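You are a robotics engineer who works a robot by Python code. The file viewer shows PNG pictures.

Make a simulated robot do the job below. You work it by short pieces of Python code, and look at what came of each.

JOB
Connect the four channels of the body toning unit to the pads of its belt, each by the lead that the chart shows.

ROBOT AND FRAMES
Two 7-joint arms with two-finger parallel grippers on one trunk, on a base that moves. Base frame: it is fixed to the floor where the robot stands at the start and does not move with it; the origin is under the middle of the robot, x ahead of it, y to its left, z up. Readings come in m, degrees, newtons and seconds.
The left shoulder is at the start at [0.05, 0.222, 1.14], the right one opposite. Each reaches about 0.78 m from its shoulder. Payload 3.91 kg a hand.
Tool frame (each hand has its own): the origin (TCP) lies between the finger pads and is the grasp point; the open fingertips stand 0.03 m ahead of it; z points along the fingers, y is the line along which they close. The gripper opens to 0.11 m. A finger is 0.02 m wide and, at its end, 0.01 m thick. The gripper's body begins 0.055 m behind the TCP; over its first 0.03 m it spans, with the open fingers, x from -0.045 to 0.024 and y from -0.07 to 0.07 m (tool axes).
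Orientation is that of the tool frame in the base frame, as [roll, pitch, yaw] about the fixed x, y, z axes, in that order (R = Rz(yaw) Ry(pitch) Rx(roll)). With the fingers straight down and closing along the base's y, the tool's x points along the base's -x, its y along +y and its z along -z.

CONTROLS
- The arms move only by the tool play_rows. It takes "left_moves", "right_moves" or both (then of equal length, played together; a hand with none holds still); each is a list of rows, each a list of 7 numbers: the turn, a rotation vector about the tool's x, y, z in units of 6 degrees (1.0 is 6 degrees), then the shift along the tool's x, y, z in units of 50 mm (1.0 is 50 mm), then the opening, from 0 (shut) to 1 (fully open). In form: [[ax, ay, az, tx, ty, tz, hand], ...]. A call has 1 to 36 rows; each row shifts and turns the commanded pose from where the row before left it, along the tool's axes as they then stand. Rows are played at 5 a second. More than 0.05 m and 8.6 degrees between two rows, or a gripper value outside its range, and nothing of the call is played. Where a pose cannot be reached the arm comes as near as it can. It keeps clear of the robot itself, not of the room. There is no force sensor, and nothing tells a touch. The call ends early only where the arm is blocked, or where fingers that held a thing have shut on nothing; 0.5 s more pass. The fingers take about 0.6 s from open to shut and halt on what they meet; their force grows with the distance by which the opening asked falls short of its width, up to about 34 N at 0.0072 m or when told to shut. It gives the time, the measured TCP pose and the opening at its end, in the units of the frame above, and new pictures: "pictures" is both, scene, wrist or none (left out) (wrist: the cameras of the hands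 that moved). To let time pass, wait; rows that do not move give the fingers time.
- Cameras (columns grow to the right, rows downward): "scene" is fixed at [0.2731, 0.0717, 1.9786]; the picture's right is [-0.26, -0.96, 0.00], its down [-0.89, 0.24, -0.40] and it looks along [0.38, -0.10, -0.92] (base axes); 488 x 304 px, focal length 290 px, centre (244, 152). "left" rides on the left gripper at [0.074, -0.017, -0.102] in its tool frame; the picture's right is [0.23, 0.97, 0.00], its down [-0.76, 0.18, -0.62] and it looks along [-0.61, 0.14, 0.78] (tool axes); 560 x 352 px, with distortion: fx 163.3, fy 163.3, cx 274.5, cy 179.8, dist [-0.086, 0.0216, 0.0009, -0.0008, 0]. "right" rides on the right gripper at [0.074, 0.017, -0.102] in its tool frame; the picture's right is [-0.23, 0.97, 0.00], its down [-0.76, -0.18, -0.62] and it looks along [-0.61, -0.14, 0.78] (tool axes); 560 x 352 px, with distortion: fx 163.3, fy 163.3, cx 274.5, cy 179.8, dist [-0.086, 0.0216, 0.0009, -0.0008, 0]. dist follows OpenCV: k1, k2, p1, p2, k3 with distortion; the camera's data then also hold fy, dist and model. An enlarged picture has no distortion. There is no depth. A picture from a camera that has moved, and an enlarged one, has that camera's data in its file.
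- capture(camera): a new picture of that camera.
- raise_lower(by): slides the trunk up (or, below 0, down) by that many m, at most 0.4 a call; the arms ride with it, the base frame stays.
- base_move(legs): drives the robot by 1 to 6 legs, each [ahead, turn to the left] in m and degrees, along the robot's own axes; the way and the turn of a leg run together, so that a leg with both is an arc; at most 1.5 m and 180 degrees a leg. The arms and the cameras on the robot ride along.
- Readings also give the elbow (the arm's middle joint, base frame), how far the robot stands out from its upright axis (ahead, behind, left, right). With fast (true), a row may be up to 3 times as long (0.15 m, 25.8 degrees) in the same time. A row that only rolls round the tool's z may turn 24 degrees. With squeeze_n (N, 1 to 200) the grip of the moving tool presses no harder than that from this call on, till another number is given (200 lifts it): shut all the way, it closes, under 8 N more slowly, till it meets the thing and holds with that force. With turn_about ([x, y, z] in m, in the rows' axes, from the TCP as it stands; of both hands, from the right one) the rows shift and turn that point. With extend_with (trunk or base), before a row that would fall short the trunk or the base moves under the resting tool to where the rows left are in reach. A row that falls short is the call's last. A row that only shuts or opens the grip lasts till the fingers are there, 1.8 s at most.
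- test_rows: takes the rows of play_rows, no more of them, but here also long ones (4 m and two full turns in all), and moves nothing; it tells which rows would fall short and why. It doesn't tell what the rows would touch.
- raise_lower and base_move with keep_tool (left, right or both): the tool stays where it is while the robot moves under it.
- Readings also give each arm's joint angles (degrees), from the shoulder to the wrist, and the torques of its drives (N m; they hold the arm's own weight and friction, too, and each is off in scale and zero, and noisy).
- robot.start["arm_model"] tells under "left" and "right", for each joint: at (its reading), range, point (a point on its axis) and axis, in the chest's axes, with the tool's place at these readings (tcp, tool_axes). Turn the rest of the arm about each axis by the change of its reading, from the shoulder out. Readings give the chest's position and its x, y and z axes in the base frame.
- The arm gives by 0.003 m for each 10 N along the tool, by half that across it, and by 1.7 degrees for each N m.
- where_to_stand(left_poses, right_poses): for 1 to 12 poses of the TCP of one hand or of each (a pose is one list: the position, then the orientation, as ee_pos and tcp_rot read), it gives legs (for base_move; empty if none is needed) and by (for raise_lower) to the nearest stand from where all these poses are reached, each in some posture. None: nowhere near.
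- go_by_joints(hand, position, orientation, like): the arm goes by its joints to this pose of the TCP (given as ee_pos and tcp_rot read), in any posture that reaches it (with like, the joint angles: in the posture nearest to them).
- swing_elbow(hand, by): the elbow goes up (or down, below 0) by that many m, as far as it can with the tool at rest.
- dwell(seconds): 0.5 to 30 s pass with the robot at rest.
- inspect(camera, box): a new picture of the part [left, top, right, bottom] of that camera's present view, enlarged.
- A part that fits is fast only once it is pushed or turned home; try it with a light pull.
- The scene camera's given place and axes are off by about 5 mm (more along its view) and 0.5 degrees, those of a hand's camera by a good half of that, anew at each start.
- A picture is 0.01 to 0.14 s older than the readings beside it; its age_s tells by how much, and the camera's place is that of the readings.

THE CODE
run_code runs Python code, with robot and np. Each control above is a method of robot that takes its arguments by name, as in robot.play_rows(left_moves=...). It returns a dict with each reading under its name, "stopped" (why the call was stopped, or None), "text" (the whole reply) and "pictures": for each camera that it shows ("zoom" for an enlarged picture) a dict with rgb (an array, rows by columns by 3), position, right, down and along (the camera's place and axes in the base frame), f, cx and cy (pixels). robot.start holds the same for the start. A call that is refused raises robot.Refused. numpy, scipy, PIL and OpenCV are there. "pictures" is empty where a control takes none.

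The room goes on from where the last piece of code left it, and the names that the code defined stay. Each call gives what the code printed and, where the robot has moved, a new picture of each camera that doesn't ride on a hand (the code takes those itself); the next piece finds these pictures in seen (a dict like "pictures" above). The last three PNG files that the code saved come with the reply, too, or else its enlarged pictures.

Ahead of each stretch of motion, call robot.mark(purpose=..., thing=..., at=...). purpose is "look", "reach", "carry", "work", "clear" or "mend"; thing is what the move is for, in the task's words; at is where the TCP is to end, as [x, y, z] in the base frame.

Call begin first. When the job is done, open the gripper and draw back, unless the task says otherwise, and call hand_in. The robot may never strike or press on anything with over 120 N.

Request:
begin()

```text
The code runs in /workdir/runs/start0.
clock: 0.0
left_ee_pos: [0.2537, 0.115, 1.2144]
left_tcp_rot: [180.0, 0.0, -180.0]
left_finger_gap: 0.1099
left_joint angles: [117.9, 32.8, -61.7, 114.1, -46.6, 115.2, -82.2]
left_joint torques: [8.78, -0.12, 4.39, -3.72, 0.03, -0.12, 0.12]
left_elbow: [0.2769, 0.3703, 1.273]
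right_ee_pos: [0.3095, -0.1439, 1.2652]
right_tcp_rot: [180.0, 0.1, 180.0]
right_finger_gap: 0.11
right_joint angles: [135.3, 36.7, -83.1, 97.7, -45.7, 115.2, -106.3]
right_joint torques: [8.47, -1.0, 4.18, -2.89, -0.15, 0.0, 0.06]
right_elbow: [0.2242, -0.3851, 1.3187]
trunk travel left (down, up): [-0.382, 0.101]
robot x, y, heading: [-0.0006, 0.0037, 0.0]
stands out: [0.355, 0.293, 0.437, 0.448]
chest position: [-0.0007, 0.0004, 1.1398]
chest axes: [[1.0, 0.0, 0.0], [0.0, 1.0, 0.0], [0.0, 0.0, 1.0]]
at 0 s; pictures: scene
```

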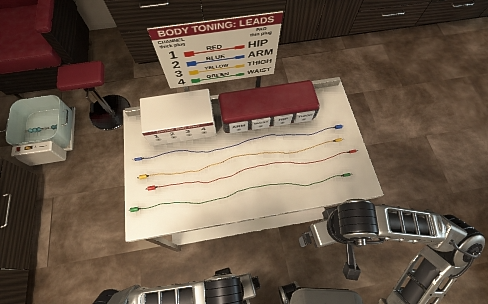

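```python
print(robot.start.keys())
print(robot.start['text'])
print(robot.start['arm_model'])
a=robot.inspect(camera="scene",box=[135,5,295,105])
b=robot.inspect(camera="scene",box=[130,85,230,150])
c=robot.inspect(camera="scene",box=[215,75,335,150])
print(a['text'])
print({k:v for k,v in a['pictures']['zoom'].items() if k!='rgb'}, a['pictures']['zoom']['rgb'].shape)
```

```text
dict_keys(['stopped', 'text', 'clock', 'left_ee_pos', 'left_tcp_rot', 'left_finger_gap', 'left_joint angles', 'left_joint torques', 'left_elbow', 'right_ee_pos', 'right_tcp_rot', 'right_finger_gap', 'right_joint angles', 'right_joint torques', 'right_elbow', 'trunk travel left (down, up)', 'robot x, y, heading', 'stands out', 'chest position', 'chest axes', 'pictures', 'arm_model'])
clock: 0.0
left_ee_pos: [0.2537, 0.115, 1.2144]
left_tcp_rot: [180.0, 0.0, -180.0]
left_finger_gap: 0.1099
left_joint angles: [117.9, 32.8, -61.7, 114.1, -46.6, 115.2, -82.2]
left_joint torques: [8.78, -0.12, 4.39, -3.72, 0.03, -0.12, 0.12]
left_elbow: [0.2769, 0.3703, 1.273]
right_ee_pos: [0.3095, -0.1439, 1.2652]
right_tcp_rot: [180.0, 0.1, 180.0]
right_finger_gap: 0.11
right_joint angles: [135.3, 36.7, -83.1, 97.7, -45.7, 115.2, -106.3]
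right_joint torques: [8.47, -1.0, 4.18, -2.89, -0.15, 0.0, 0.06]
right_elbow: [0.2242, -0.3851, 1.3187]
trunk travel left (down, up): [-0.382, 0.101]
robot x, y, heading: [-0.0006, 0.0037, 0.0]
stands out: [0.355, 0.293, 0.437, 0.448]
chest position: [-0.0007, 0.0004, 1.1398]
chest axes: [[1.0, 0.0, 0.0], [0.0, 1.0, 0.0], [0.0, 0.0, 1.0]]
{'left': {'at': [117.94, 32.83, -61.67, 114.14, -46.56, 115.16, -82.24], 'range': [[-66.0, 170.0], [-23.0, 147.0], [-147.0, 147.0], [2.0, 144.0], [-164.0, 164.0], [-115.0, 115.0], [-172.0, 172.0]], 'point': [[0.05, 0.1578, 0.0], [0.05, 0.2222, 0.0], [0.1163, 0.2706, 0.0351], [0.2749, 0.3688, 0.13], [0.2789, 0.29, 0.1817], [0.255, 0.1144, 0.2651], [0.255, 0.1144, 0.2101]], 'axis': [[0.0, -1.0, 0.0], [-0.4686, 0.0, 0.8834], [-0.7423, -0.5422, -0.3937], [0.6397, -0.3988, -0.657], [0.1218, 0.8967, -0.4257], [0.9909, -0.1346, 0.0], [0.0001, 0.0005, 1.0]], 'slides': [False, False, False, False, False, False, False], 'tcp': [0.255, 0.1143, 0.0751], 'tool_axes': [[-1.0, -0.0005, 0.0001], [-0.0005, 1.0, -0.0005], [-0.0001, -0.0005, -1.0]]}, 'right': {'at': [135.29, 36.7, -83.11, 97.69, -45.67, 115.16, -106.28], 'range': [[-66.0, 170.0], [-23.0, 147.0], [-147.0, 147.0], [2.0, 144.0], [-164.0, 164.0], [-115.0, 115.0], [-172.0, 172.0]], 'point': [[0.05, -0.1578, 0.0], [0.05, -0.2222, 0.0], [0.1004, -0.2756, 0.0509], [0.2245, -0.3842, 0.1797], [0.2599, -0.3138, 0.2316], [0.3096, -0.1437, 0.3148], [0.3096, -0.1437, 0.2598]], 'axis': [[0.0, -1.0, 0.0], [0.7107, 0.0, -0.7035], [0.564, -0.5976, 0.5699], [-0.756, -0.0962, 0.6474], [0.2537, 0.8688, 0.4253], [-0.9599, 0.2803, 0.0], [0.0, 0.0001, -1.0]], 'slides': [False, False, False, False, False, False, False], 'tcp': [0.3096, -0.1437, 0.1248], 'tool_axes': [[-1.0, -0.0001, 0.0], [-0.0001, 1.0, 0.0001],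 [0.0, 0.0001, -1.0]]}}
3.04 times; it has an f, cx and cy of its own
{'position': array([0.2731, 0.0717, 1.9786]), 'right': array([-0.2632, -0.9647,  0.    ]), 'down': array([-0.8856,  0.2416, -0.3967]), 'along': array([ 0.3827, -0.1044, -0.9179]), 'f': 881.5, 'cx': 332.2, 'cy': 446.9, 'age_s': 0.071} (304, 488, 3)
at 0 s; pictures: 002_zoom.png, 003_zoom.png, 004_zoom.png
```

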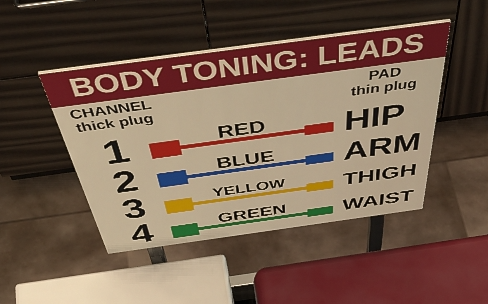

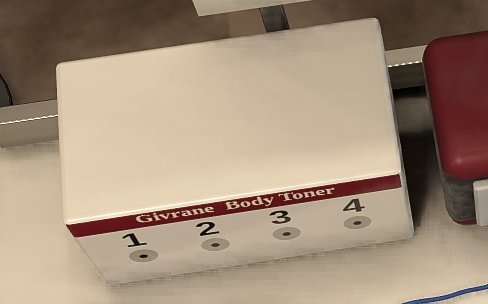

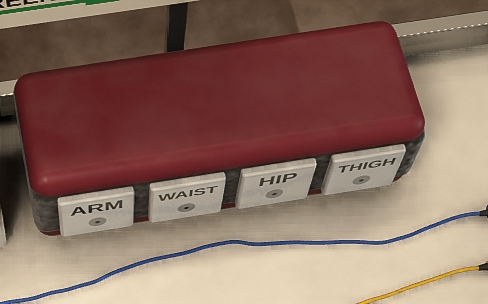

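```python
a=robot.inspect(camera="scene",box=[120,145,201,195])
b=robot.inspect(camera="scene",box=[115,180,196,230])
c=robot.inspect(camera="scene",box=[295,115,376,165])
```

```text
at 0 s; pictures: 005_zoom.png, 006_zoom.png, 007_zoom.png
```

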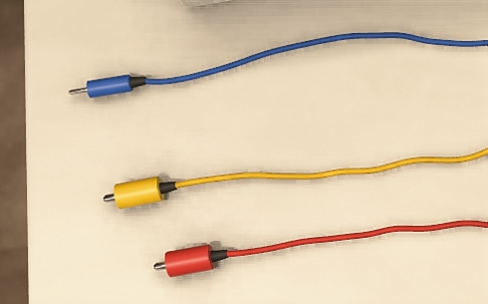

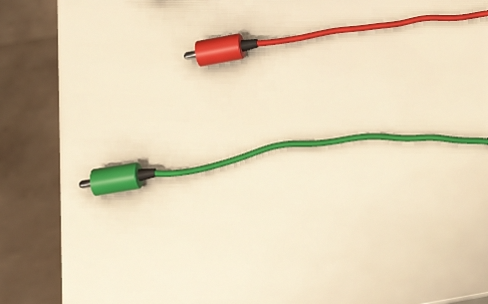

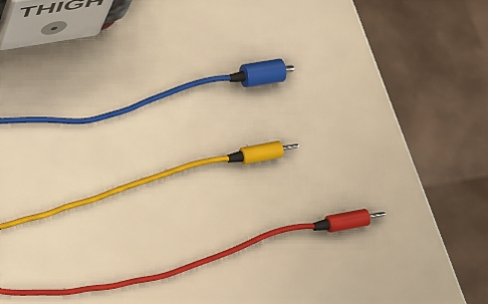

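```python
from PIL import Image
import cv2
def save(p,name,s=1):
    im=Image.fromarray(p['rgb'] if isinstance(p,dict) else p)
    if s!=1: im=im.resize((int(im.width*s),int(im.height*s)),Image.BICUBIC)
    im.save(name)
d=robot.inspect(camera="scene",box=[305,150,386,200])
l=robot.capture(camera="left"); r=robot.capture(camera="right")
save(d['pictures']['zoom'],'d.png',2)
save(l['pictures']['left'],'l.png',2);save(r['pictures']['right'],'r.png',2)
print({k:v for k,v in l['pictures']['left'].items() if k!='rgb'})
print({k:v for k,v in r['pictures']['right'].items() if k!='rgb'})
```

```text
{'position': array([0.1811, 0.098 , 1.3174]), 'right': array([-0.2275,  0.9737, -0.0017]), 'down': array([0.761 , 0.1788, 0.6236]), 'along': array([ 0.6075,  0.1406, -0.7817]), 'f': 163.3, 'cx': 274.5, 'cy': 179.8, 'fy': 163.3, 'dist': array([-0.086 ,  0.0216,  0.0009, -0.0008,  0.    ]), 'model': 'radial', 'age_s': 0.04}
{'position': array([ 0.2374, -0.1275,  1.3663]), 'right': array([ 0.2278,  0.9737, -0.002 ]), 'down': array([ 0.7628, -0.1771,  0.6218]), 'along': array([ 0.6052, -0.1432, -0.7831]), 'f': 163.3, 'cx': 274.5, 'cy': 179.8, 'fy': 163.3, 'dist': array([-0.086 ,  0.0216,  0.0009, -0.0008,  0.    ]), 'model': 'radial', 'age_s': 0.044}
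at 0 s; pictures: d.png, l.png, r.png
```

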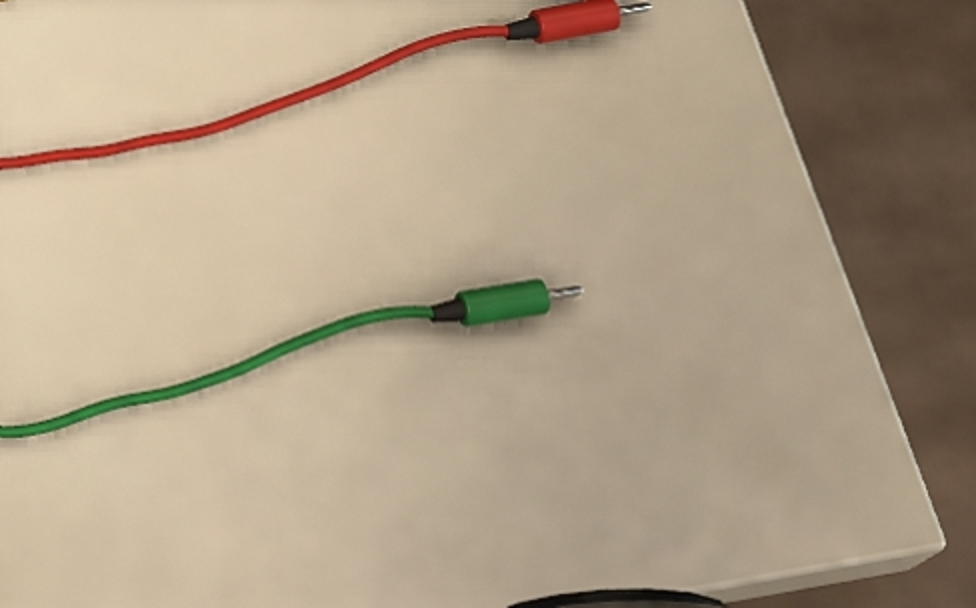

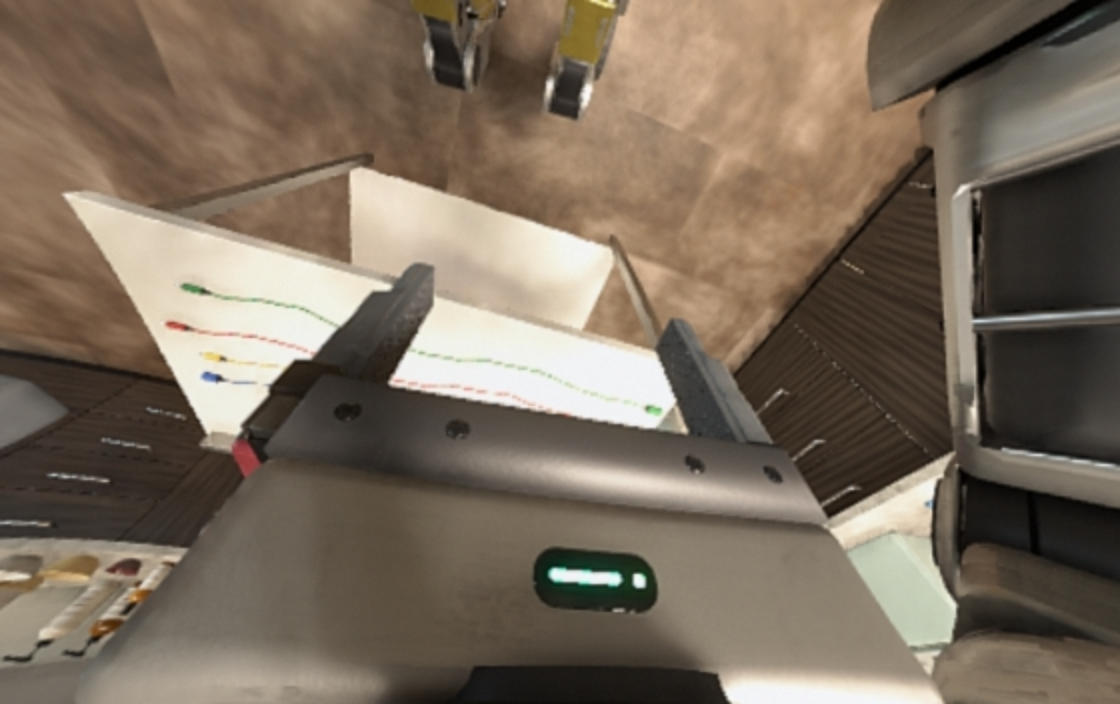

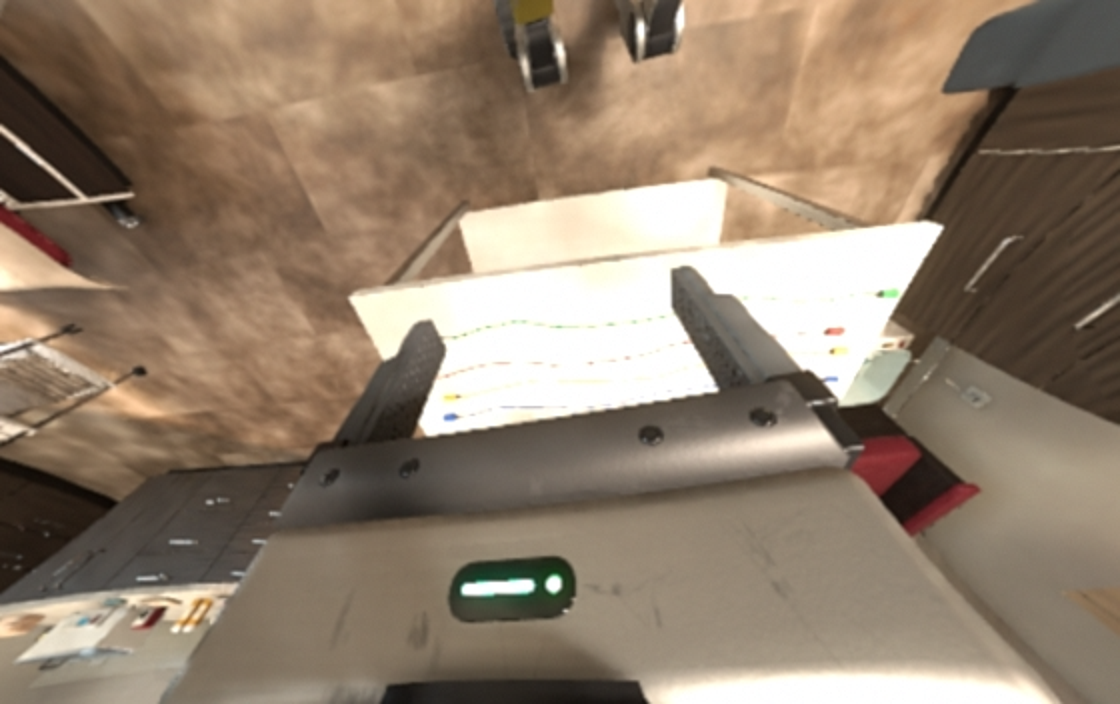

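```python
from scipy.spatial.transform import Rotation as Rot
from scipy.optimize import least_squares
np.set_printoptions(precision=4,suppress=True)
def ray(p,u,v):
    if 'dist' in p and p['dist'] is not None:
        K=np.array([[p['f'],0,p['cx']],[0,p.get('fy',p['f']),p['cy']],[0,0,1]])
        x,y=cv2.undistortPointsIter(np.array([[[u,v]]],float),K,np.array(p['dist']),None,None,(3,100,1e-9))[0,0]
    else:
        x=(u-p['cx'])/p['f'];y=(v-p['cy'])/p['f']
    d=p['right']*x+p['down']*y+p['along']
    return np.array(p['position'],float),d/np.linalg.norm(d)
def proj(p,X):
    X=np.atleast_2d(np.array(X,float))-p['position']
    c=np.stack([X@p['right'],X@p['down'],X@p['along']],1)
    if 'dist' in p and p['dist'] is not None:
        K=np.array([[p['f'],0,p['cx']],[0,p.get('fy',p['f']),p['cy']],[0,0,1]])
        return cv2.projectPoints(c,np.zeros(3),np.zeros(3),K,np.array(p['dist']))[0][:,0].squeeze()
    return np.stack([p['cx']+p['f']*c[:,0]/c[:,2],p['cy']+p['f']*c[:,1]/c[:,2]],1).squeeze()
def tri(rs):
    A=np.zeros((3,3));b=np.zeros(3)
    for o,d in rs:
        M=np.eye(3)-np.outer(d,d);A+=M;b+=M@o
    X=np.linalg.solve(A,b)
    return X,[round(float(np.linalg.norm(np.cross(X-o,d))),4) for o,d in rs]
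def onz(p,u,v,z):
    o,d=ray(p,u,v);return o+d*(z-o[2])/d[2]
S0=robot.start['pictures']['scene'];L0=l['pictures']['left'];R0=r['pictures']['right']
Za,Zb,Zc,Zd=[x['pictures']['zoom'] for x in (a,b,c,d)]
print('green thick',tri([ray(Zb,115,179),ray(L0,653/2,409/2),ray(R0,889/2,293/2)]))
print('green thin',tri([ray(Zd,503/2,302/2),ray(L0,190/2,288/2)]))
print('red thin',tri([ray(Zc,348,220),ray(L0,176/2,325/2)]))
print('red thick',tri([ray(Za,188,261),ray(R0,836/2,331/2)]))
print('blue thick',tri([ray(Zc,264,73),ray(L0,210/2,377/2),ray(R0,450/2,417/2)]))
print('corner FR',tri([ray(Zd,945/2,543/2),ray(L0,65/2,194/2),ray(R0,349/2,297/2)]))
print('corner FL',tri([ray(S0,125.5,240),ray(R0,942/2,228/2)]))
save(S0,'s.png',3)
```

```text
green thick (array([0.6178, 0.4201, 0.8579]), [0.0009, 0.0012, 0.0009])
green thin (array([ 0.5338, -0.4379,  0.8481]), [0.0012, 0.0012])
red thin (array([ 0.6272, -0.5068,  0.843 ]), [0.0005, 0.0005])
red thick (array([0.6849, 0.3427, 0.8611]), [0.0003, 0.0003])
blue thick (array([ 0.75  , -0.4904,  0.8506]), [0.0007, 0.0013, 0.0017])
corner FR (array([ 0.4201, -0.5538,  0.8324]), [0.0004, 0.0003, 0.0007])
corner FL (array([0.5135, 0.4664, 0.8504]), [0.0003, 0.0003])
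at 0 s; pictures: s.png
```

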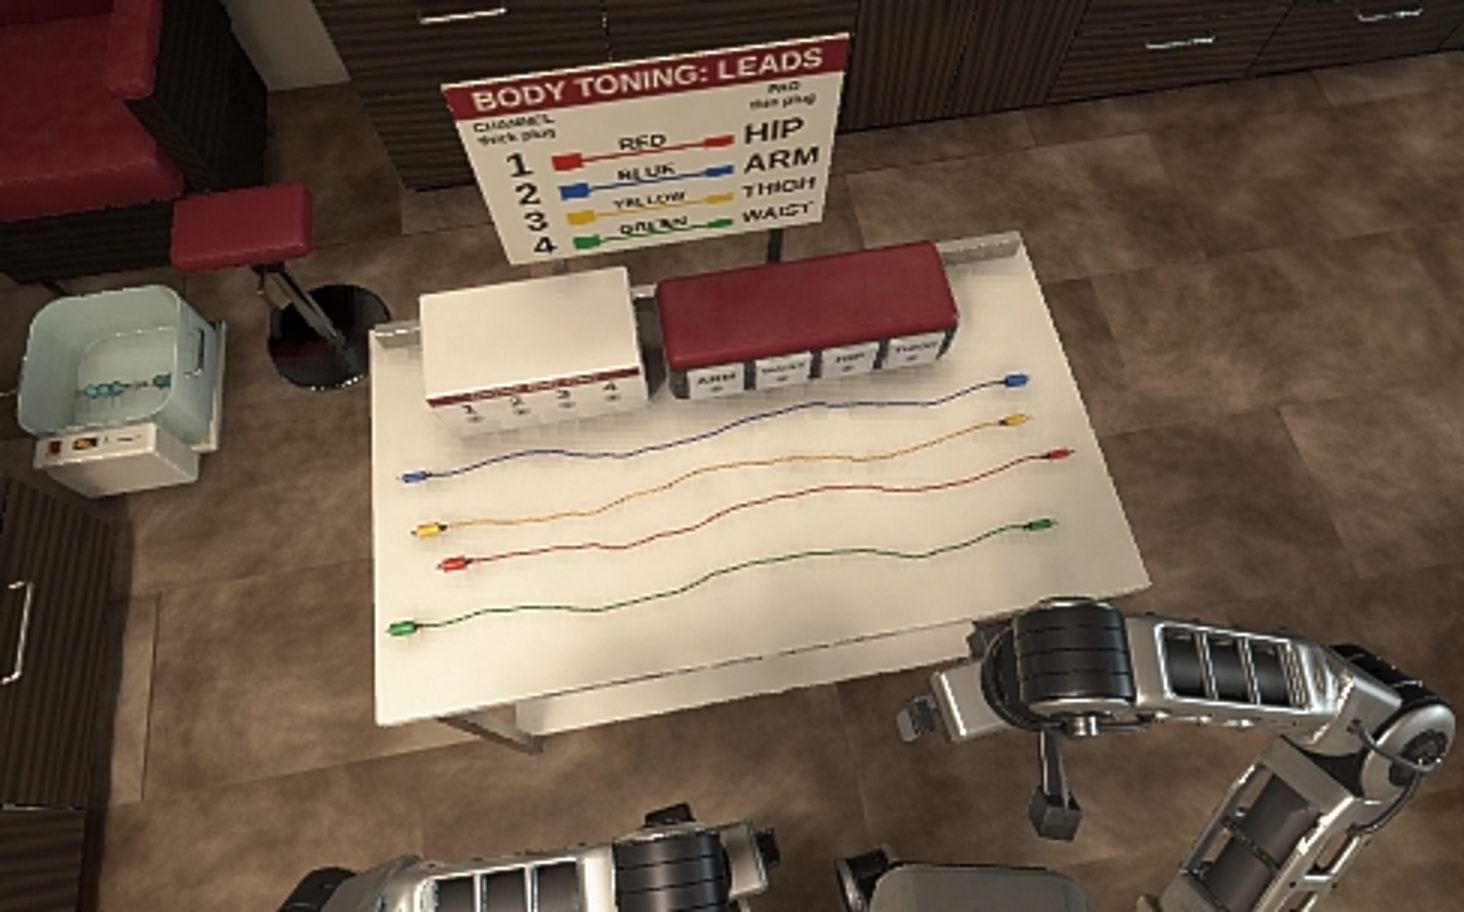

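```python
zt=0.845
for n,(u,v) in dict(FL=(376/3,723/3),FR=(1150/3,585/3),BL=(370/3,340/3),BR=(1022/3,248/3)).items(): print(n,onz(S0,u,v,zt))
U=robot.inspect(camera="scene",box=[138,105,219,155])['pictures']['zoom']
B1=robot.inspect(camera="scene",box=[215,95,296,145])['pictures']['zoom']
B2=robot.inspect(camera="scene",box=[255,90,336,140])['pictures']['zoom']
save(U,'u.png',2);save(B1,'b1.png',2);save(B2,'b2.png',2)
pl={'blue thin':(Za,(69,92),(87,90),(130,83),(146,81)),'yellow thick':(Za,(103,198),(115,196),(160,188),(177,186)),'red thick':(Za,(154,266),(166,264),(211,257),(228,254)),
'green thick':(Zb,(79,185),(92,183),(138,175),(156,173)),'blue thick':(Zc,(295,68),(285,70),(243,76),(230,78)),'yellow thin':(Zc,(298,146),(282,149),(243,155),(228,158)),'red thin':(Zc,(386,214),(370,217),(328,223),(313,226)),'green thin':(Zd,(291.5,145),(274,148),(231,154.5),(216,157))}
for n,(p,*q) in pl.items():
    P=[onz(p,*x,zt+.009) for x in q]
    dd=P[0]-P[3]
    print(n,(P[1]+P[2])/2,'ang',np.degrees(np.arctan2(dd[1],dd[0])).round(1),[np.linalg.norm(P[i]-P[i+1]).round(4) for i in range(3)])
```

```text
FL [0.5115 0.4691 0.845 ]
FR [ 0.4181 -0.5458  0.845 ]
BL [1.0729 0.4187 0.845 ]
BR [ 0.971  -0.5945  0.845 ]
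blue thin [0.8273 0.3798 0.854 ] ang 83.7 [np.float64(0.0123), np.float64(0.0295), np.float64(0.011)]
yellow thick [0.745  0.3704 0.854 ] ang 84.6 [np.float64(0.008), np.float64(0.0302), np.float64(0.0114)]
red thick [0.6881 0.3438 0.854 ] ang 84.5 [np.float64(0.0079), np.float64(0.0297), np.float64(0.0113)]
green thick [0.6195 0.4206 0.854 ] ang 83.8 [np.float64(0.0083), np.float64(0.0294), np.float64(0.0115)]
blue thick [ 0.7483 -0.4894  0.854 ] ang -95.6 [np.float64(0.0077), np.float64(0.0316), np.float64(0.0098)]
yellow thin [ 0.6891 -0.4635  0.854 ] ang -94.7 [np.float64(0.012), np.float64(0.0289), np.float64(0.0112)]
red thin [ 0.6239 -0.5016  0.854 ] ang -95.4 [np.float64(0.0118), np.float64(0.0305), np.float64(0.0111)]
green thin [ 0.5331 -0.435   0.854 ] ang -96.0 [np.float64(0.0124), np.float64(0.0302), np.float64(0.0106)]
at 0 s; pictures: u.png, b1.png, b2.png
```

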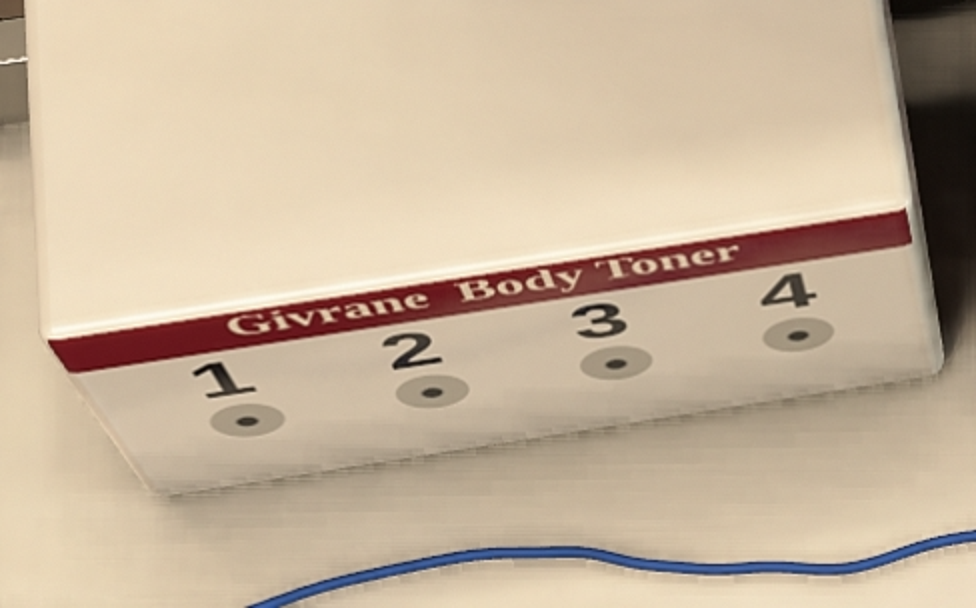

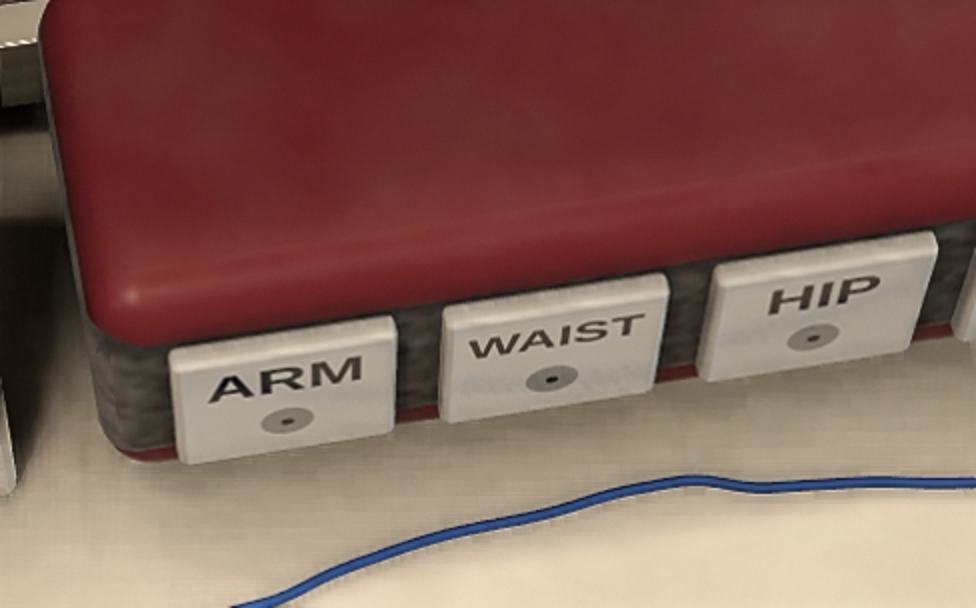

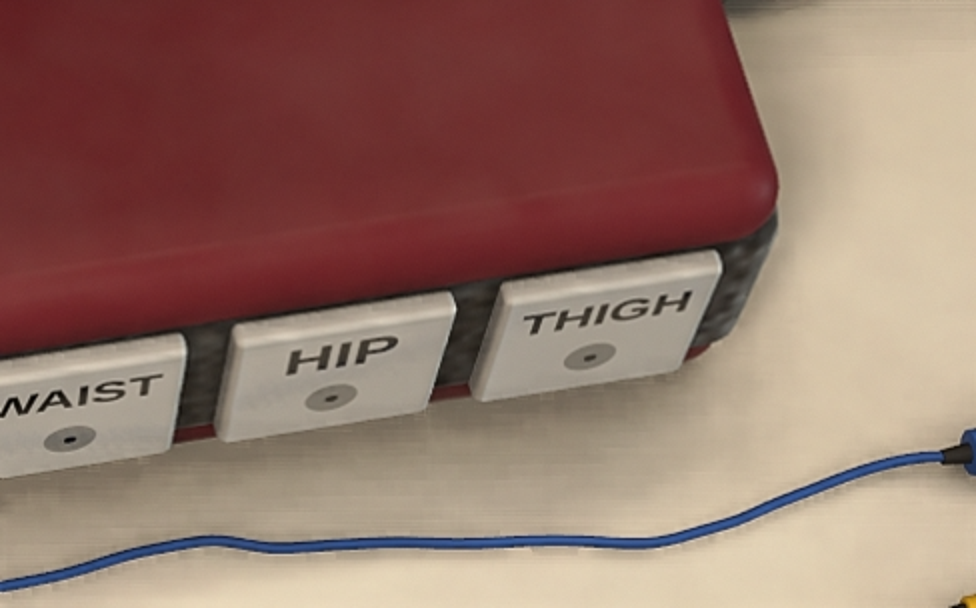

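```python
A=onz(U,158/2,496/2,zt);Bq=onz(U,941/2,371/2,zt)
print(A,Bq,np.degrees(np.arctan2(*(A-Bq)[[1,0]])),np.linalg.norm(A-Bq))
th=np.radians(-5.4);ex=np.array([np.cos(th),np.sin(th),0]);ey=np.array([-np.sin(th),np.cos(th),0]);ez=np.array([0,0,1.])
def onpl(p,u,v,P0,n):
    o,d=ray(p,u,v);return o+d*((np.array(P0)-o)@n)/(d@n)
T=lambda X:np.array([X@ex,X@ey,X[2]])
for n,(u,v) in {'1':(247,421),'2':(432,392),'3':(616,363),'4':(798,335),'tl':(47,335),'tr':(906,203)}.items():
    X=onpl(U,u/2,v/2,(A+Bq)/2,ex);print(n,X,T(X))
C=onz(B1,420/2,420/2,zt+.004);D=onz(B2,452/2,398/2,zt+.004);print(T(C),T(D))
for n,(p,u,v) in {'ARM':(B1,287,421),'WAIST':(B1,552,379),'HIP':(B1,813,338),'THIGH':(B2,590,357),'padtop':(B1,555,297),'padbot':(B1,550,408),'top':(B1,550,235)}.items():
    X=onpl(p,u/2,v/2,(C+D)/2-ex*.012,ex);print(n,X,T(X))
for n,(p,*q) in pl.items():
    P=[onz(p,*x,zt+.009) for x in q];print(n,T((P[1]+P[2])/2))
for n,(u,v) in dict(FL=(376/3,723/3),FR=(1150/3,585/3),BL=(370/3,340/3),BR=(1022/3,248/3)).items(): print(n,T(onz(S0,u,v,zt)))
# widths
print(np.linalg.norm(onz(Za,136,179.5,.854)-onz(Za,140,205,.854)),np.linalg.norm(onz(Za,108,76,.854)-onz(Za,111,95,.854)))
```

```text
[0.8782 0.3204 0.845 ] [0.8532 0.0397 0.845 ] 84.91617744428892 0.28180257960872884
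1 [0.8748 0.277  0.8894] [0.8449 0.3581 0.8894]
2 [0.8688 0.2132 0.8898] [0.8449 0.2941 0.8898]
3 [0.8628 0.1495 0.8904] [0.8449 0.23   0.8904]
4 [0.8568 0.086  0.8904] [0.8449 0.1663 0.8904]
tl [0.8789 0.3199 0.9687] [0.8449 0.4012 0.9687]
tr [0.8525 0.0404 0.9701] [0.8449 0.1204 0.9701]
[ 0.8471 -0.0302  0.849 ] [ 0.8483 -0.2228  0.849 ]
ARM [ 0.8339 -0.0585  0.886 ] [0.8357 0.0202 0.886 ]
WAIST [ 0.825  -0.1532  0.8869] [ 0.8357 -0.0749  0.8869]
HIP [ 0.8161 -0.2473  0.8875] [ 0.8357 -0.1694  0.8875]
THIGH [ 0.8071 -0.3416  0.8885] [ 0.8357 -0.2641  0.8885]
padtop [ 0.8252 -0.151   0.9456] [ 0.8357 -0.0727  0.9456]
padbot [ 0.8249 -0.1536  0.8649] [ 0.8357 -0.0753  0.8649]
top [ 0.8255 -0.1471  0.9874] [ 0.8357 -0.0688  0.9874]
blue thin [0.7879 0.456  0.854 ]
yellow thick [0.7068 0.4388 0.854 ]
red thick [0.6527 0.4071 0.854 ]
green thick [0.5771 0.477  0.854 ]
blue thick [ 0.791  -0.4168  0.854 ]
yellow thin [ 0.7297 -0.3966  0.854 ]
red thin [ 0.6683 -0.4406  0.854 ]
green thin [ 0.5716 -0.383   0.854 ]
FL [0.465  0.5152 0.845 ]
FR [ 0.4676 -0.5041  0.845 ]
BL [1.0287 0.5178 0.845 ]
BR [ 1.0226 -0.5005  0.845 ]
0.018859623885498503 0.014810729112794662
at 0 s; pictures: none, as the robot has not moved
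```

```python
print('caster',tri([ray(L0,450/2,88/2),ray(R0,545/2,88/2)]),tri([ray(L0,565/2,118/2),ray(R0,655/2,58/2)]))
X,e=tri([ray(L0,352/2,168/2),ray(R0,462/2,213/2)]);print('shelf R',T(X),e)
X,e=tri([ray(L0,612/2,246/2),ray(R0,724/2,180/2)]);print('shelf L',T(X),e)
f1=robot.inspect(camera="left",box=[130,115,270,203])['pictures']['zoom']
f2=robot.inspect(camera="left",box=[280,145,420,233])['pictures']['zoom']
f3=robot.inspect(camera="scene",box=[280,185,420,290])['pictures']['zoom']
save(f1,'f1.png',2);save(f2,'f2.png',2);save(f3,'f3.png',2)
print({k:v for k,v in f1.items() if k!='rgb'},f1['rgb'].shape)
```

```text
caster (array([ 0.1864, -0.1271,  0.4101]), [0.0009, 0.0009]) (array([0.185 , 0.137 , 0.3753]), [0.0001, 0.0001])
shelf R [ 0.51   -0.4616  0.1222] [0.003, 0.003]
shelf L [0.5012 0.4699 0.1239] [0.0114, 0.0114]
{'position': array([0.1811, 0.098 , 1.3174]), 'right': array([-0.2275,  0.9737, -0.0017]), 'down': array([0.761 , 0.1788, 0.6236]), 'along': array([ 0.6075,  0.1406, -0.7817]), 'f': 607.1, 'cx': 575.9, 'cy': 258.8, 'age_s': 0.04} (350, 560, 3)
at 0 s; pictures: f1.png, f2.png, f3.png
```

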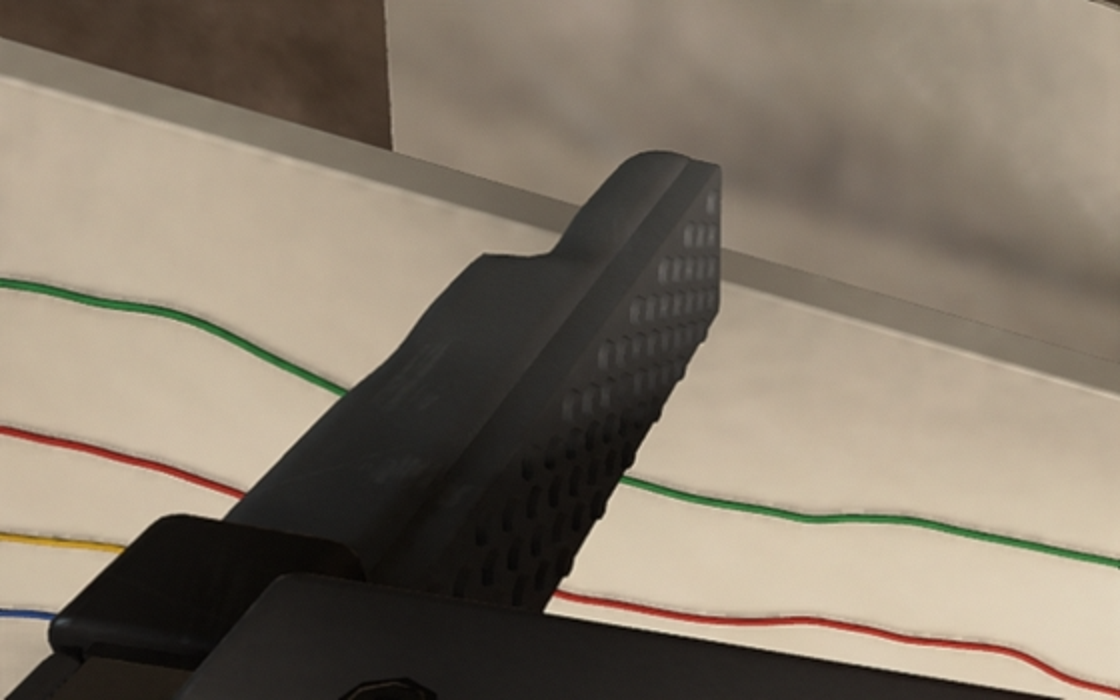

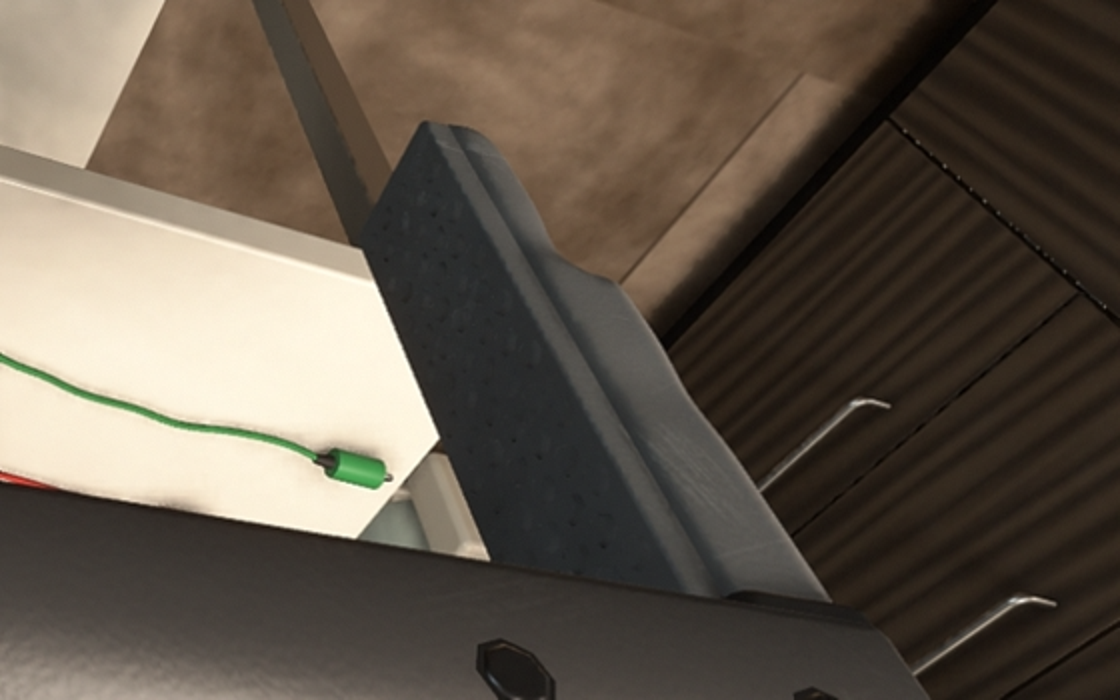

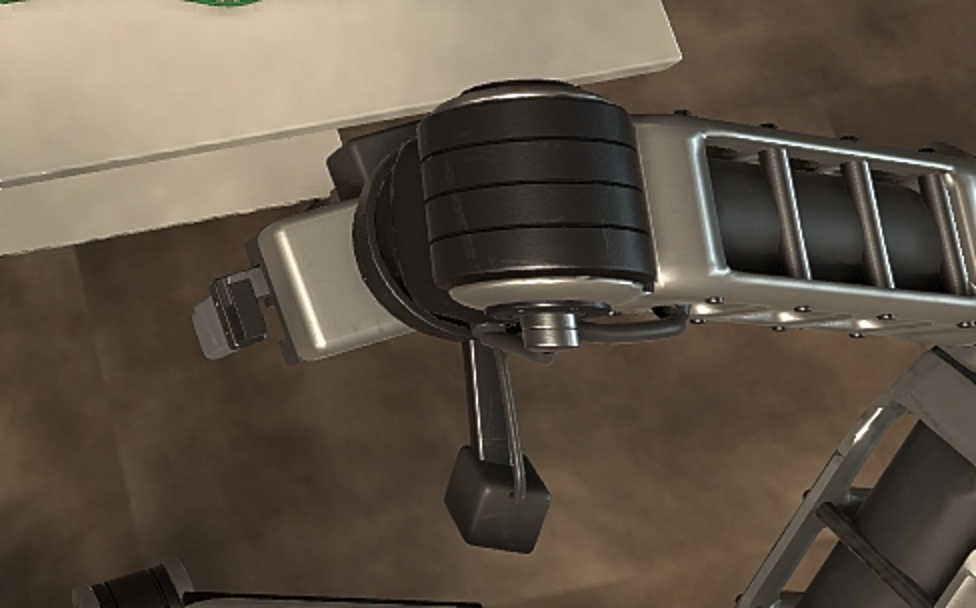

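```python
g1=robot.inspect(camera="left",box=[160,0,360,125])['pictures']['zoom']
g2=robot.inspect(camera="right",box=[200,0,400,125])['pictures']['zoom']
save(g1,'g1.png',1.5);save(g2,'g2.png',1.5)
AM=robot.start['arm_model']
def fk(h,q,full=False):
    m=AM[h];R=np.eye(3);t=np.zeros(3);pts=[];axs=[]
    for i in range(7):
        a=np.array(m['axis'][i]);a=a/np.linalg.norm(a);p=np.array(m['point'][i])
        pts.append(R@p+t);axs.append(R@a)
        Ri=Rot.from_rotvec(a*np.radians(q[i]-m['at'][i])).as_matrix()
        t=R@(p-Ri@p)+t;R=R@Ri
    P=R@np.array(m['tcp'])+t;Q=R@np.array(m['tool_axes']).T
    return (P,Q,pts,axs) if full else (P,Q)
print(fk('left',[0,0,0,0,0,0,0],True))
print(fk('right',[0,0,0,0,0,0,0],True))
```

```text
(array([ 0.0499,  0.2223, -0.7757]), array([[-1.    , -0.0001,  0.0001],
       [-0.0001,  1.    ,  0.0001],
       [-0.0001,  0.0001, -1.    ]]), [array([0.05  , 0.1578, 0.    ]), array([0.05  , 0.2222, 0.    ]), array([ 0.0499,  0.2222, -0.0893]), array([ 0.0699,  0.2223, -0.2976]), array([ 0.0499,  0.2222, -0.3898]), array([ 0.0499,  0.2223, -0.5857]), array([ 0.0499,  0.2223, -0.6407])], [array([ 0., -1.,  0.]), array([1.    , 0.    , 0.0001]), array([-0.    , -0.0001,  1.    ]), array([ 0., -1., -0.]), array([-0., -0.,  1.]), array([ 0., -1., -0.]), array([-0.0001, -0.0001,  1.    ])])
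(array([ 0.0501, -0.2222, -0.7756]), array([[-1.    , -0.0001,  0.0001],
       [-0.0001,  1.    ,  0.0001],
       [-0.0001,  0.0001, -1.    ]]), [array([ 0.05  , -0.1578,  0.    ]), array([ 0.05  , -0.2222,  0.    ]), array([ 0.05  , -0.2222, -0.0893]), array([ 0.07  , -0.2222, -0.2976]), array([ 0.05  , -0.2223, -0.3899]), array([ 0.0501, -0.2222, -0.5856]), array([ 0.0501, -0.2222, -0.6406])], [array([ 0., -1.,  0.]), array([-1.,  0., -0.]), array([ 0.0001,  0.    , -1.    ]), array([-0.    , -1.    , -0.0001]), array([ 0.    ,  0.0001, -1.    ]), array([ 0.    , -1.    , -0.0001]), array([ 0.0001,  0.0001, -1.    ])])
at 0 s; pictures: g1.png, g2.png
```

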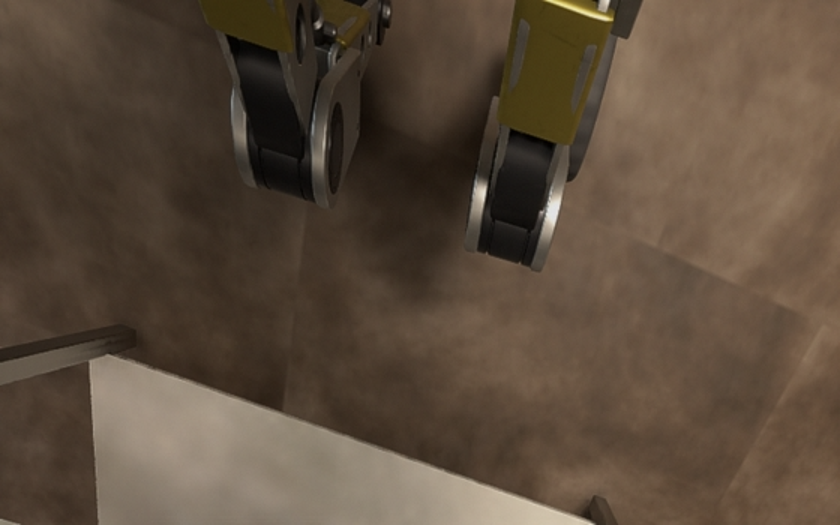

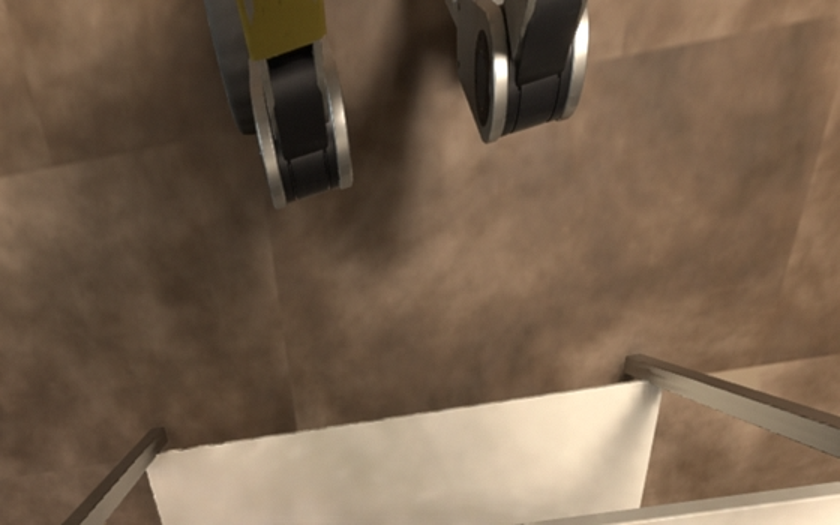

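```python
print('trunk front',onz(S0,320,287,1.25),onz(S0,320,287,1.2))
W=lambda u,v,z:ex*u+ey*v+ez*z
def Rtool(psi,al):
    psi=np.radians(psi)+th;al=np.radians(al)
    d=np.array([np.cos(psi),np.sin(psi),0]);z=d*np.sin(al)-ez*np.cos(al);x=-d*np.cos(al)-ez*np.sin(al)
    return np.stack([x,np.cross(z,x),z],1)
def ik(h,P,Q,q0,it=80):
    rg=np.array(AM[h]['range']);q=np.array(q0,float);mid=rg.mean(1);hw=(rg[:,1]-rg[:,0])/2
    for k in range(it):
        p,R,pts,axs=fk(h,q,True)
        e=np.r_[P-p,0.3*Rot.from_matrix(Q@R.T).as_rotvec()]
        J=np.array([np.r_[np.cross(a,p-o),0.3*a] for a,o in zip(axs,pts)]).T
        Ji=J.T@np.linalg.inv(J@J.T+1e-4*np.eye(6))
        g=-((q-mid)/hw)**5*0.3*(k<it-8)
        dq=Ji@e+(np.eye(7)-Ji@J)@g
        dq*=min(1,0.3/np.abs(dq).max())
        q=np.clip(q+np.degrees(dq),rg[:,0],rg[:,1])
    return q,np.linalg.norm(e),np.minimum(q-rg[:,0],rg[:,1]-q).min(),pts[3]
AL=27
tasks={'left':[('bt',.788,.456,.853,90),('y',.707,.439,.854,90),('r',.653,.407,.854,90),('g',.577,.477,.854,90),('ARM',.822,.02,.888,0),('1',.83,.358,.89,0),('4',.83,.166,.89,0)],
'right':[('b',.791,-.417,.854,-90),('r',.668,-.441,.853,-90),('g',.572,-.383,.853,-90),('2',.83,.294,.89,0),('W',.822,-.075,.888,0),('T',.822,-.264,.888,0)]}
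def evalstand(ub,vb,hd,zc,verbose=False):
    C=W(ub,vb,zc);Rc=Rot.from_euler('z',np.radians(hd)+th).as_matrix();out=[]
    for h in tasks:
        for n,u,v,z,psi in tasks[h]:
            Q=Rtool(psi,AL);P=W(u,v,z)-Q[:,2]*.027
            q,e,m,el=ik(h,Rc.T@(P-C),Rc.T@Q,AM[h]['at'],40)
            out.append((h[0]+n,round(m) if e<1e-3 else -round(e*1000)))
            if verbose:print(h,n,q.round(),round(e,4),T(Rc@el+C))
    return out
for s in [(.28,.04,15,1.14),(.30,.06,15,1.14),(.30,.1,10,1.14),(.28,.12,10,1.14),(.3,.15,0,1.14)]:
    print(s,evalstand(*s))
evalstand(.30,.1,10,1.14,True)
```

```text
trunk front [ 0.208 -0.09   1.25 ] [ 0.2035 -0.1011  1.2   ]
(0.28, 0.04, 15, 1.14) [('lbt', 30), ('ly', 26), ('lr', 24), ('lg', 21), ('lARM', 10), ('l1', 28), ('l4', 34), ('rb', 27), ('rr', 29), ('rg', 5), ('r2', 0), ('rW', 30), ('rT', 31)]
(0.3, 0.06, 15, 1.14) [('lbt', 29), ('ly', 25), ('lr', 23), ('lg', 19), ('lARM', 8), ('l1', 34), ('l4', 33), ('rb', 29), ('rr', 28), ('rg', 4), ('r2', 9), ('rW', 25), ('rT', 28)]
(0.3, 0.1, 10, 1.14) [('lbt', 26), ('ly', 23), ('lr', 22), ('lg', 15), ('lARM', 7), ('l1', 43), ('l4', 33), ('rb', 31), ('rr', 36), ('rg', 11), ('r2', 11), ('rW', 28), ('rT', 30)]
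(0.28, 0.12, 10, 1.14) [('lbt', 26), ('ly', 24), ('lr', 23), ('lg', 18), ('lARM', 1), ('l1', 44), ('l4', 28), ('rb', 33), ('rr', 38), ('rg', 17), ('r2', 14), ('rW', 32), ('rT', 24)]
(0.3, 0.15, 0, 1.14) [('lbt', 23), ('ly', 20), ('lr', 19), ('lg', 6), ('lARM', 11), ('l1', 38), ('l4', 38), ('rb', 35), ('rr', 35), ('rg', 22), ('r2', 7), ('rW', 36), ('rT', 18)]
left bt [  90.   29. -109.   76. -107.   89.  -51.] 0.0 [0.5532 0.501  1.1338]
left y [  93.   39. -112.  100. -108.   92.  -36.] 0.0 [0.5214 0.5386 1.1456]
left r [  95.   39. -115.  113. -106.   93.  -24.] 0.0 [0.5185 0.541  1.1531]
left g [  87.   63. -108.  129. -118.   98.  -30.] 0.0 [0.4175 0.6057 1.1266]
left ARM [  89.  -16. -102.   64. -112.   71. -104.] 0.0 [0.6047 0.2782 1.1322]
left 1 [  88.   40.  -98.   95. -113.   63. -129.] 0.0 [0.5155 0.544  1.1295]
left 4 [  92.   10. -103.   86. -114.   68. -106.] 0.0 [0.5963 0.4133 1.1459]
right b [  78.   77.  -93.   84. -117.   84.  -69.] 0.0 [ 0.5184 -0.3777  1.1214]
right r [  61.  101.  -84.  108. -118.   78.  -64.] 0.0 [ 0.4102 -0.407   1.1591]
right g [  50.  114.  -84.  133. -124.   74.  -47.] 0.0 [ 0.3616 -0.3996  1.207 ]
right 2 [  90.  -12. -103.   57. -111.   75.  -95.] 0.0 [0.6562 0.02   1.1343]
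right W [  85.   61.  -95.  116. -123.   72. -108.] 0.0 [ 0.5908 -0.328   1.1227]
right T [  74.   87.  -84.  109. -111.   58. -142.] 0.0 [ 0.472  -0.3962  1.1323]
at 0 s; pictures: none, as the robot has not moved
```

```python
g1=robot.inspect(camera="scene",box=[250,215,392,304])['pictures']['zoom']
g2=robot.inspect(camera="right",box=[380,0,560,113])['pictures']['zoom']
g3=robot.inspect(camera="left",box=[0,0,280,176])['pictures']['zoom']
save(g1,'g1.png',1.5);save(g2,'g2.png',1.5);save(g3,'g3.png',1.5)
def pose6(P,Q): return [float(x) for x in P]+[float(x) for x in Rot.from_matrix(Q).as_euler('xyz',degrees=True)]
ps={h:[pose6(W(u,v,z)-Rtool(psi,AL)[:,2]*.027,Rtool(psi,AL)) for n,u,v,z,psi in tasks[h]] for h in tasks}
print(robot.where_to_stand(left_poses=ps['left'],right_poses=ps['right'])['text'])
print(robot.where_to_stand(left_poses=ps['left'],right_poses=ps['right'][:3]+ps['right'][4:])['text'])
```

```text
legs: None
by: None
legs: None
by: None
at 0 s; pictures: scene, g1.png, g2.png, g3.png
```

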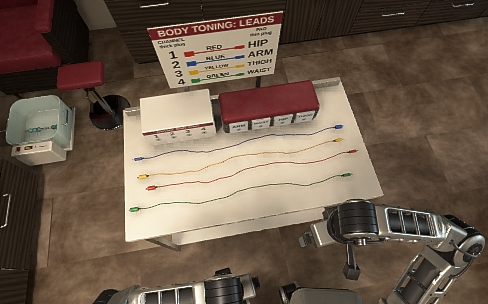

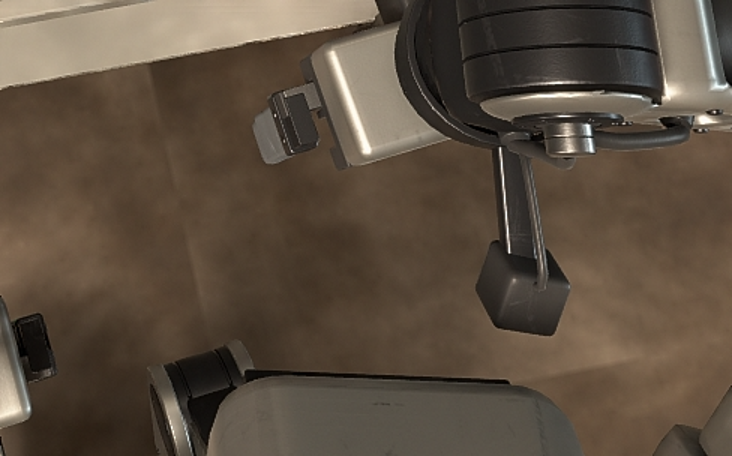

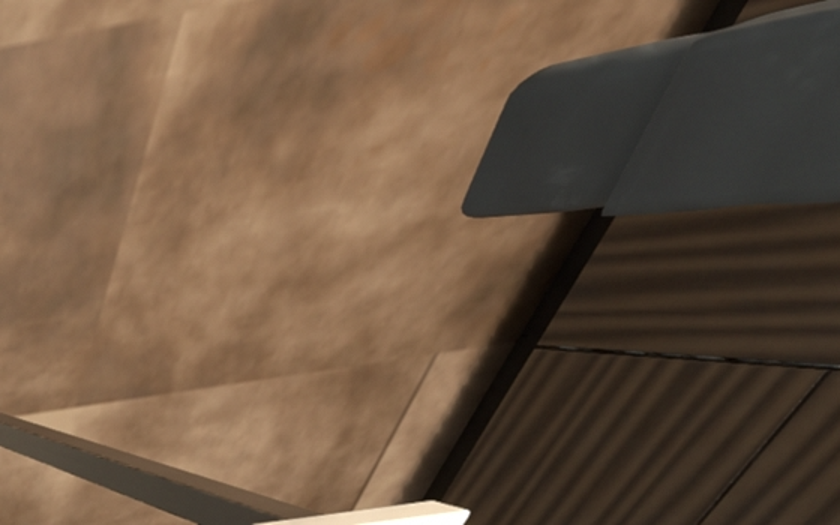

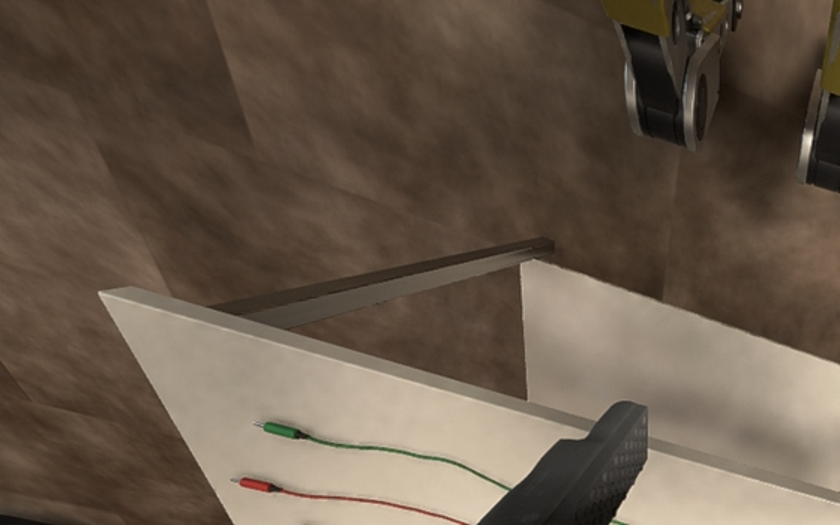

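```python
def wts(**k):
    r=robot.where_to_stand(**k)
    if r['legs'] is None: return None
    x=np.array(rd['robot x, y, heading'][:2]);hd=np.radians(rd['robot x, y, heading'][2])
    for a,t in r['legs']:
        t=np.radians(t)
        ch=a*np.sinc(t/2/np.pi);x=x+ch*np.array([np.cos(hd+t/2),np.sin(hd+t/2)]);hd+=t
    return r['legs'],r['by'],T(np.r_[x,0])[:2],round(np.degrees(hd-th),1)
rd=robot.start
for h in tasks:
    for t_,p in zip(tasks[h],ps[h]):
        print(h,t_[0],wts(**{h+'_poses':[p]}))
print('L',wts(left_poses=ps['left']))
print('R',wts(right_poses=ps['right']))
print('R-',wts(right_poses=ps['right'][:3]+ps['right'][4:]))
```

```text
left bt ([[0.0, 45.0], [0.2121, 0.0], [0.0, -105.0]], 0.0, array([0.1343, 0.1671]), np.float64(-54.6))
left y ([[0.15, 0.0], [0.0, -30.0]], 0.0, array([0.1484, 0.0177]), np.float64(-24.6))
left r ([[0.15, 0.0], [0.0, -15.0]], 0.0, array([0.1484, 0.0177]), np.float64(-9.6))
left g ([[0.15, 0.0]], 0.0, array([0.1484, 0.0177]), np.float64(5.4))
left ARM ([[0.0, -26.6], [0.1677, 0.0], [0.0, -3.4]], 0.0, array([ 0.1554, -0.057 ]), np.float64(-24.6))
left 1 ([[0.0, 26.6], [0.1677, 0.0], [0.0, -56.6]], 0.0, array([0.1413, 0.0925]), np.float64(-24.6))
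left 4 ([[0.15, 0.0], [0.0, -30.0]], 0.0, array([0.1484, 0.0177]), np.float64(-24.6))
right b ([[0.0, -45.0], [0.2121, 0.0], [0.0, 75.0]], 0.0, array([ 0.1625, -0.1316]), np.float64(35.4))
right r ([[0.0, -26.6], [0.1677, 0.0], [0.0, 26.6]], 0.0, array([ 0.1554, -0.057 ]), np.float64(5.4))
right g ([[0.075, 0.0]], 0.0, array([0.0737, 0.0107]), np.float64(5.4))
right 2 ([[0.0, 63.4], [0.3354, 0.0], [0.0, -33.4]], 0.0, array([0.1203, 0.3163]), np.float64(35.4))
right W ([[0.15, 0.0], [0.0, 15.0]], 0.0, array([0.1484, 0.0177]), np.float64(20.4))
right T ([[0.15, 0.0], [0.0, 15.0]], 0.0, array([0.1484, 0.0177]), np.float64(20.4))
L ([[0.0, 26.6], [0.1677, 0.0], [0.0, -86.6]], 0.0, array([0.1413, 0.0925]), np.float64(-54.6))
R ([[0.15, 0.0], [0.0, 60.0]], 0.0, array([0.1484, 0.0177]), np.float64(65.4))
R- ([[0.0, -45.0], [0.2121, 0.0], [0.0, 75.0]], 0.0, array([ 0.1625, -0.1316]), np.float64(35.4))
at 0 s; pictures: scene
```

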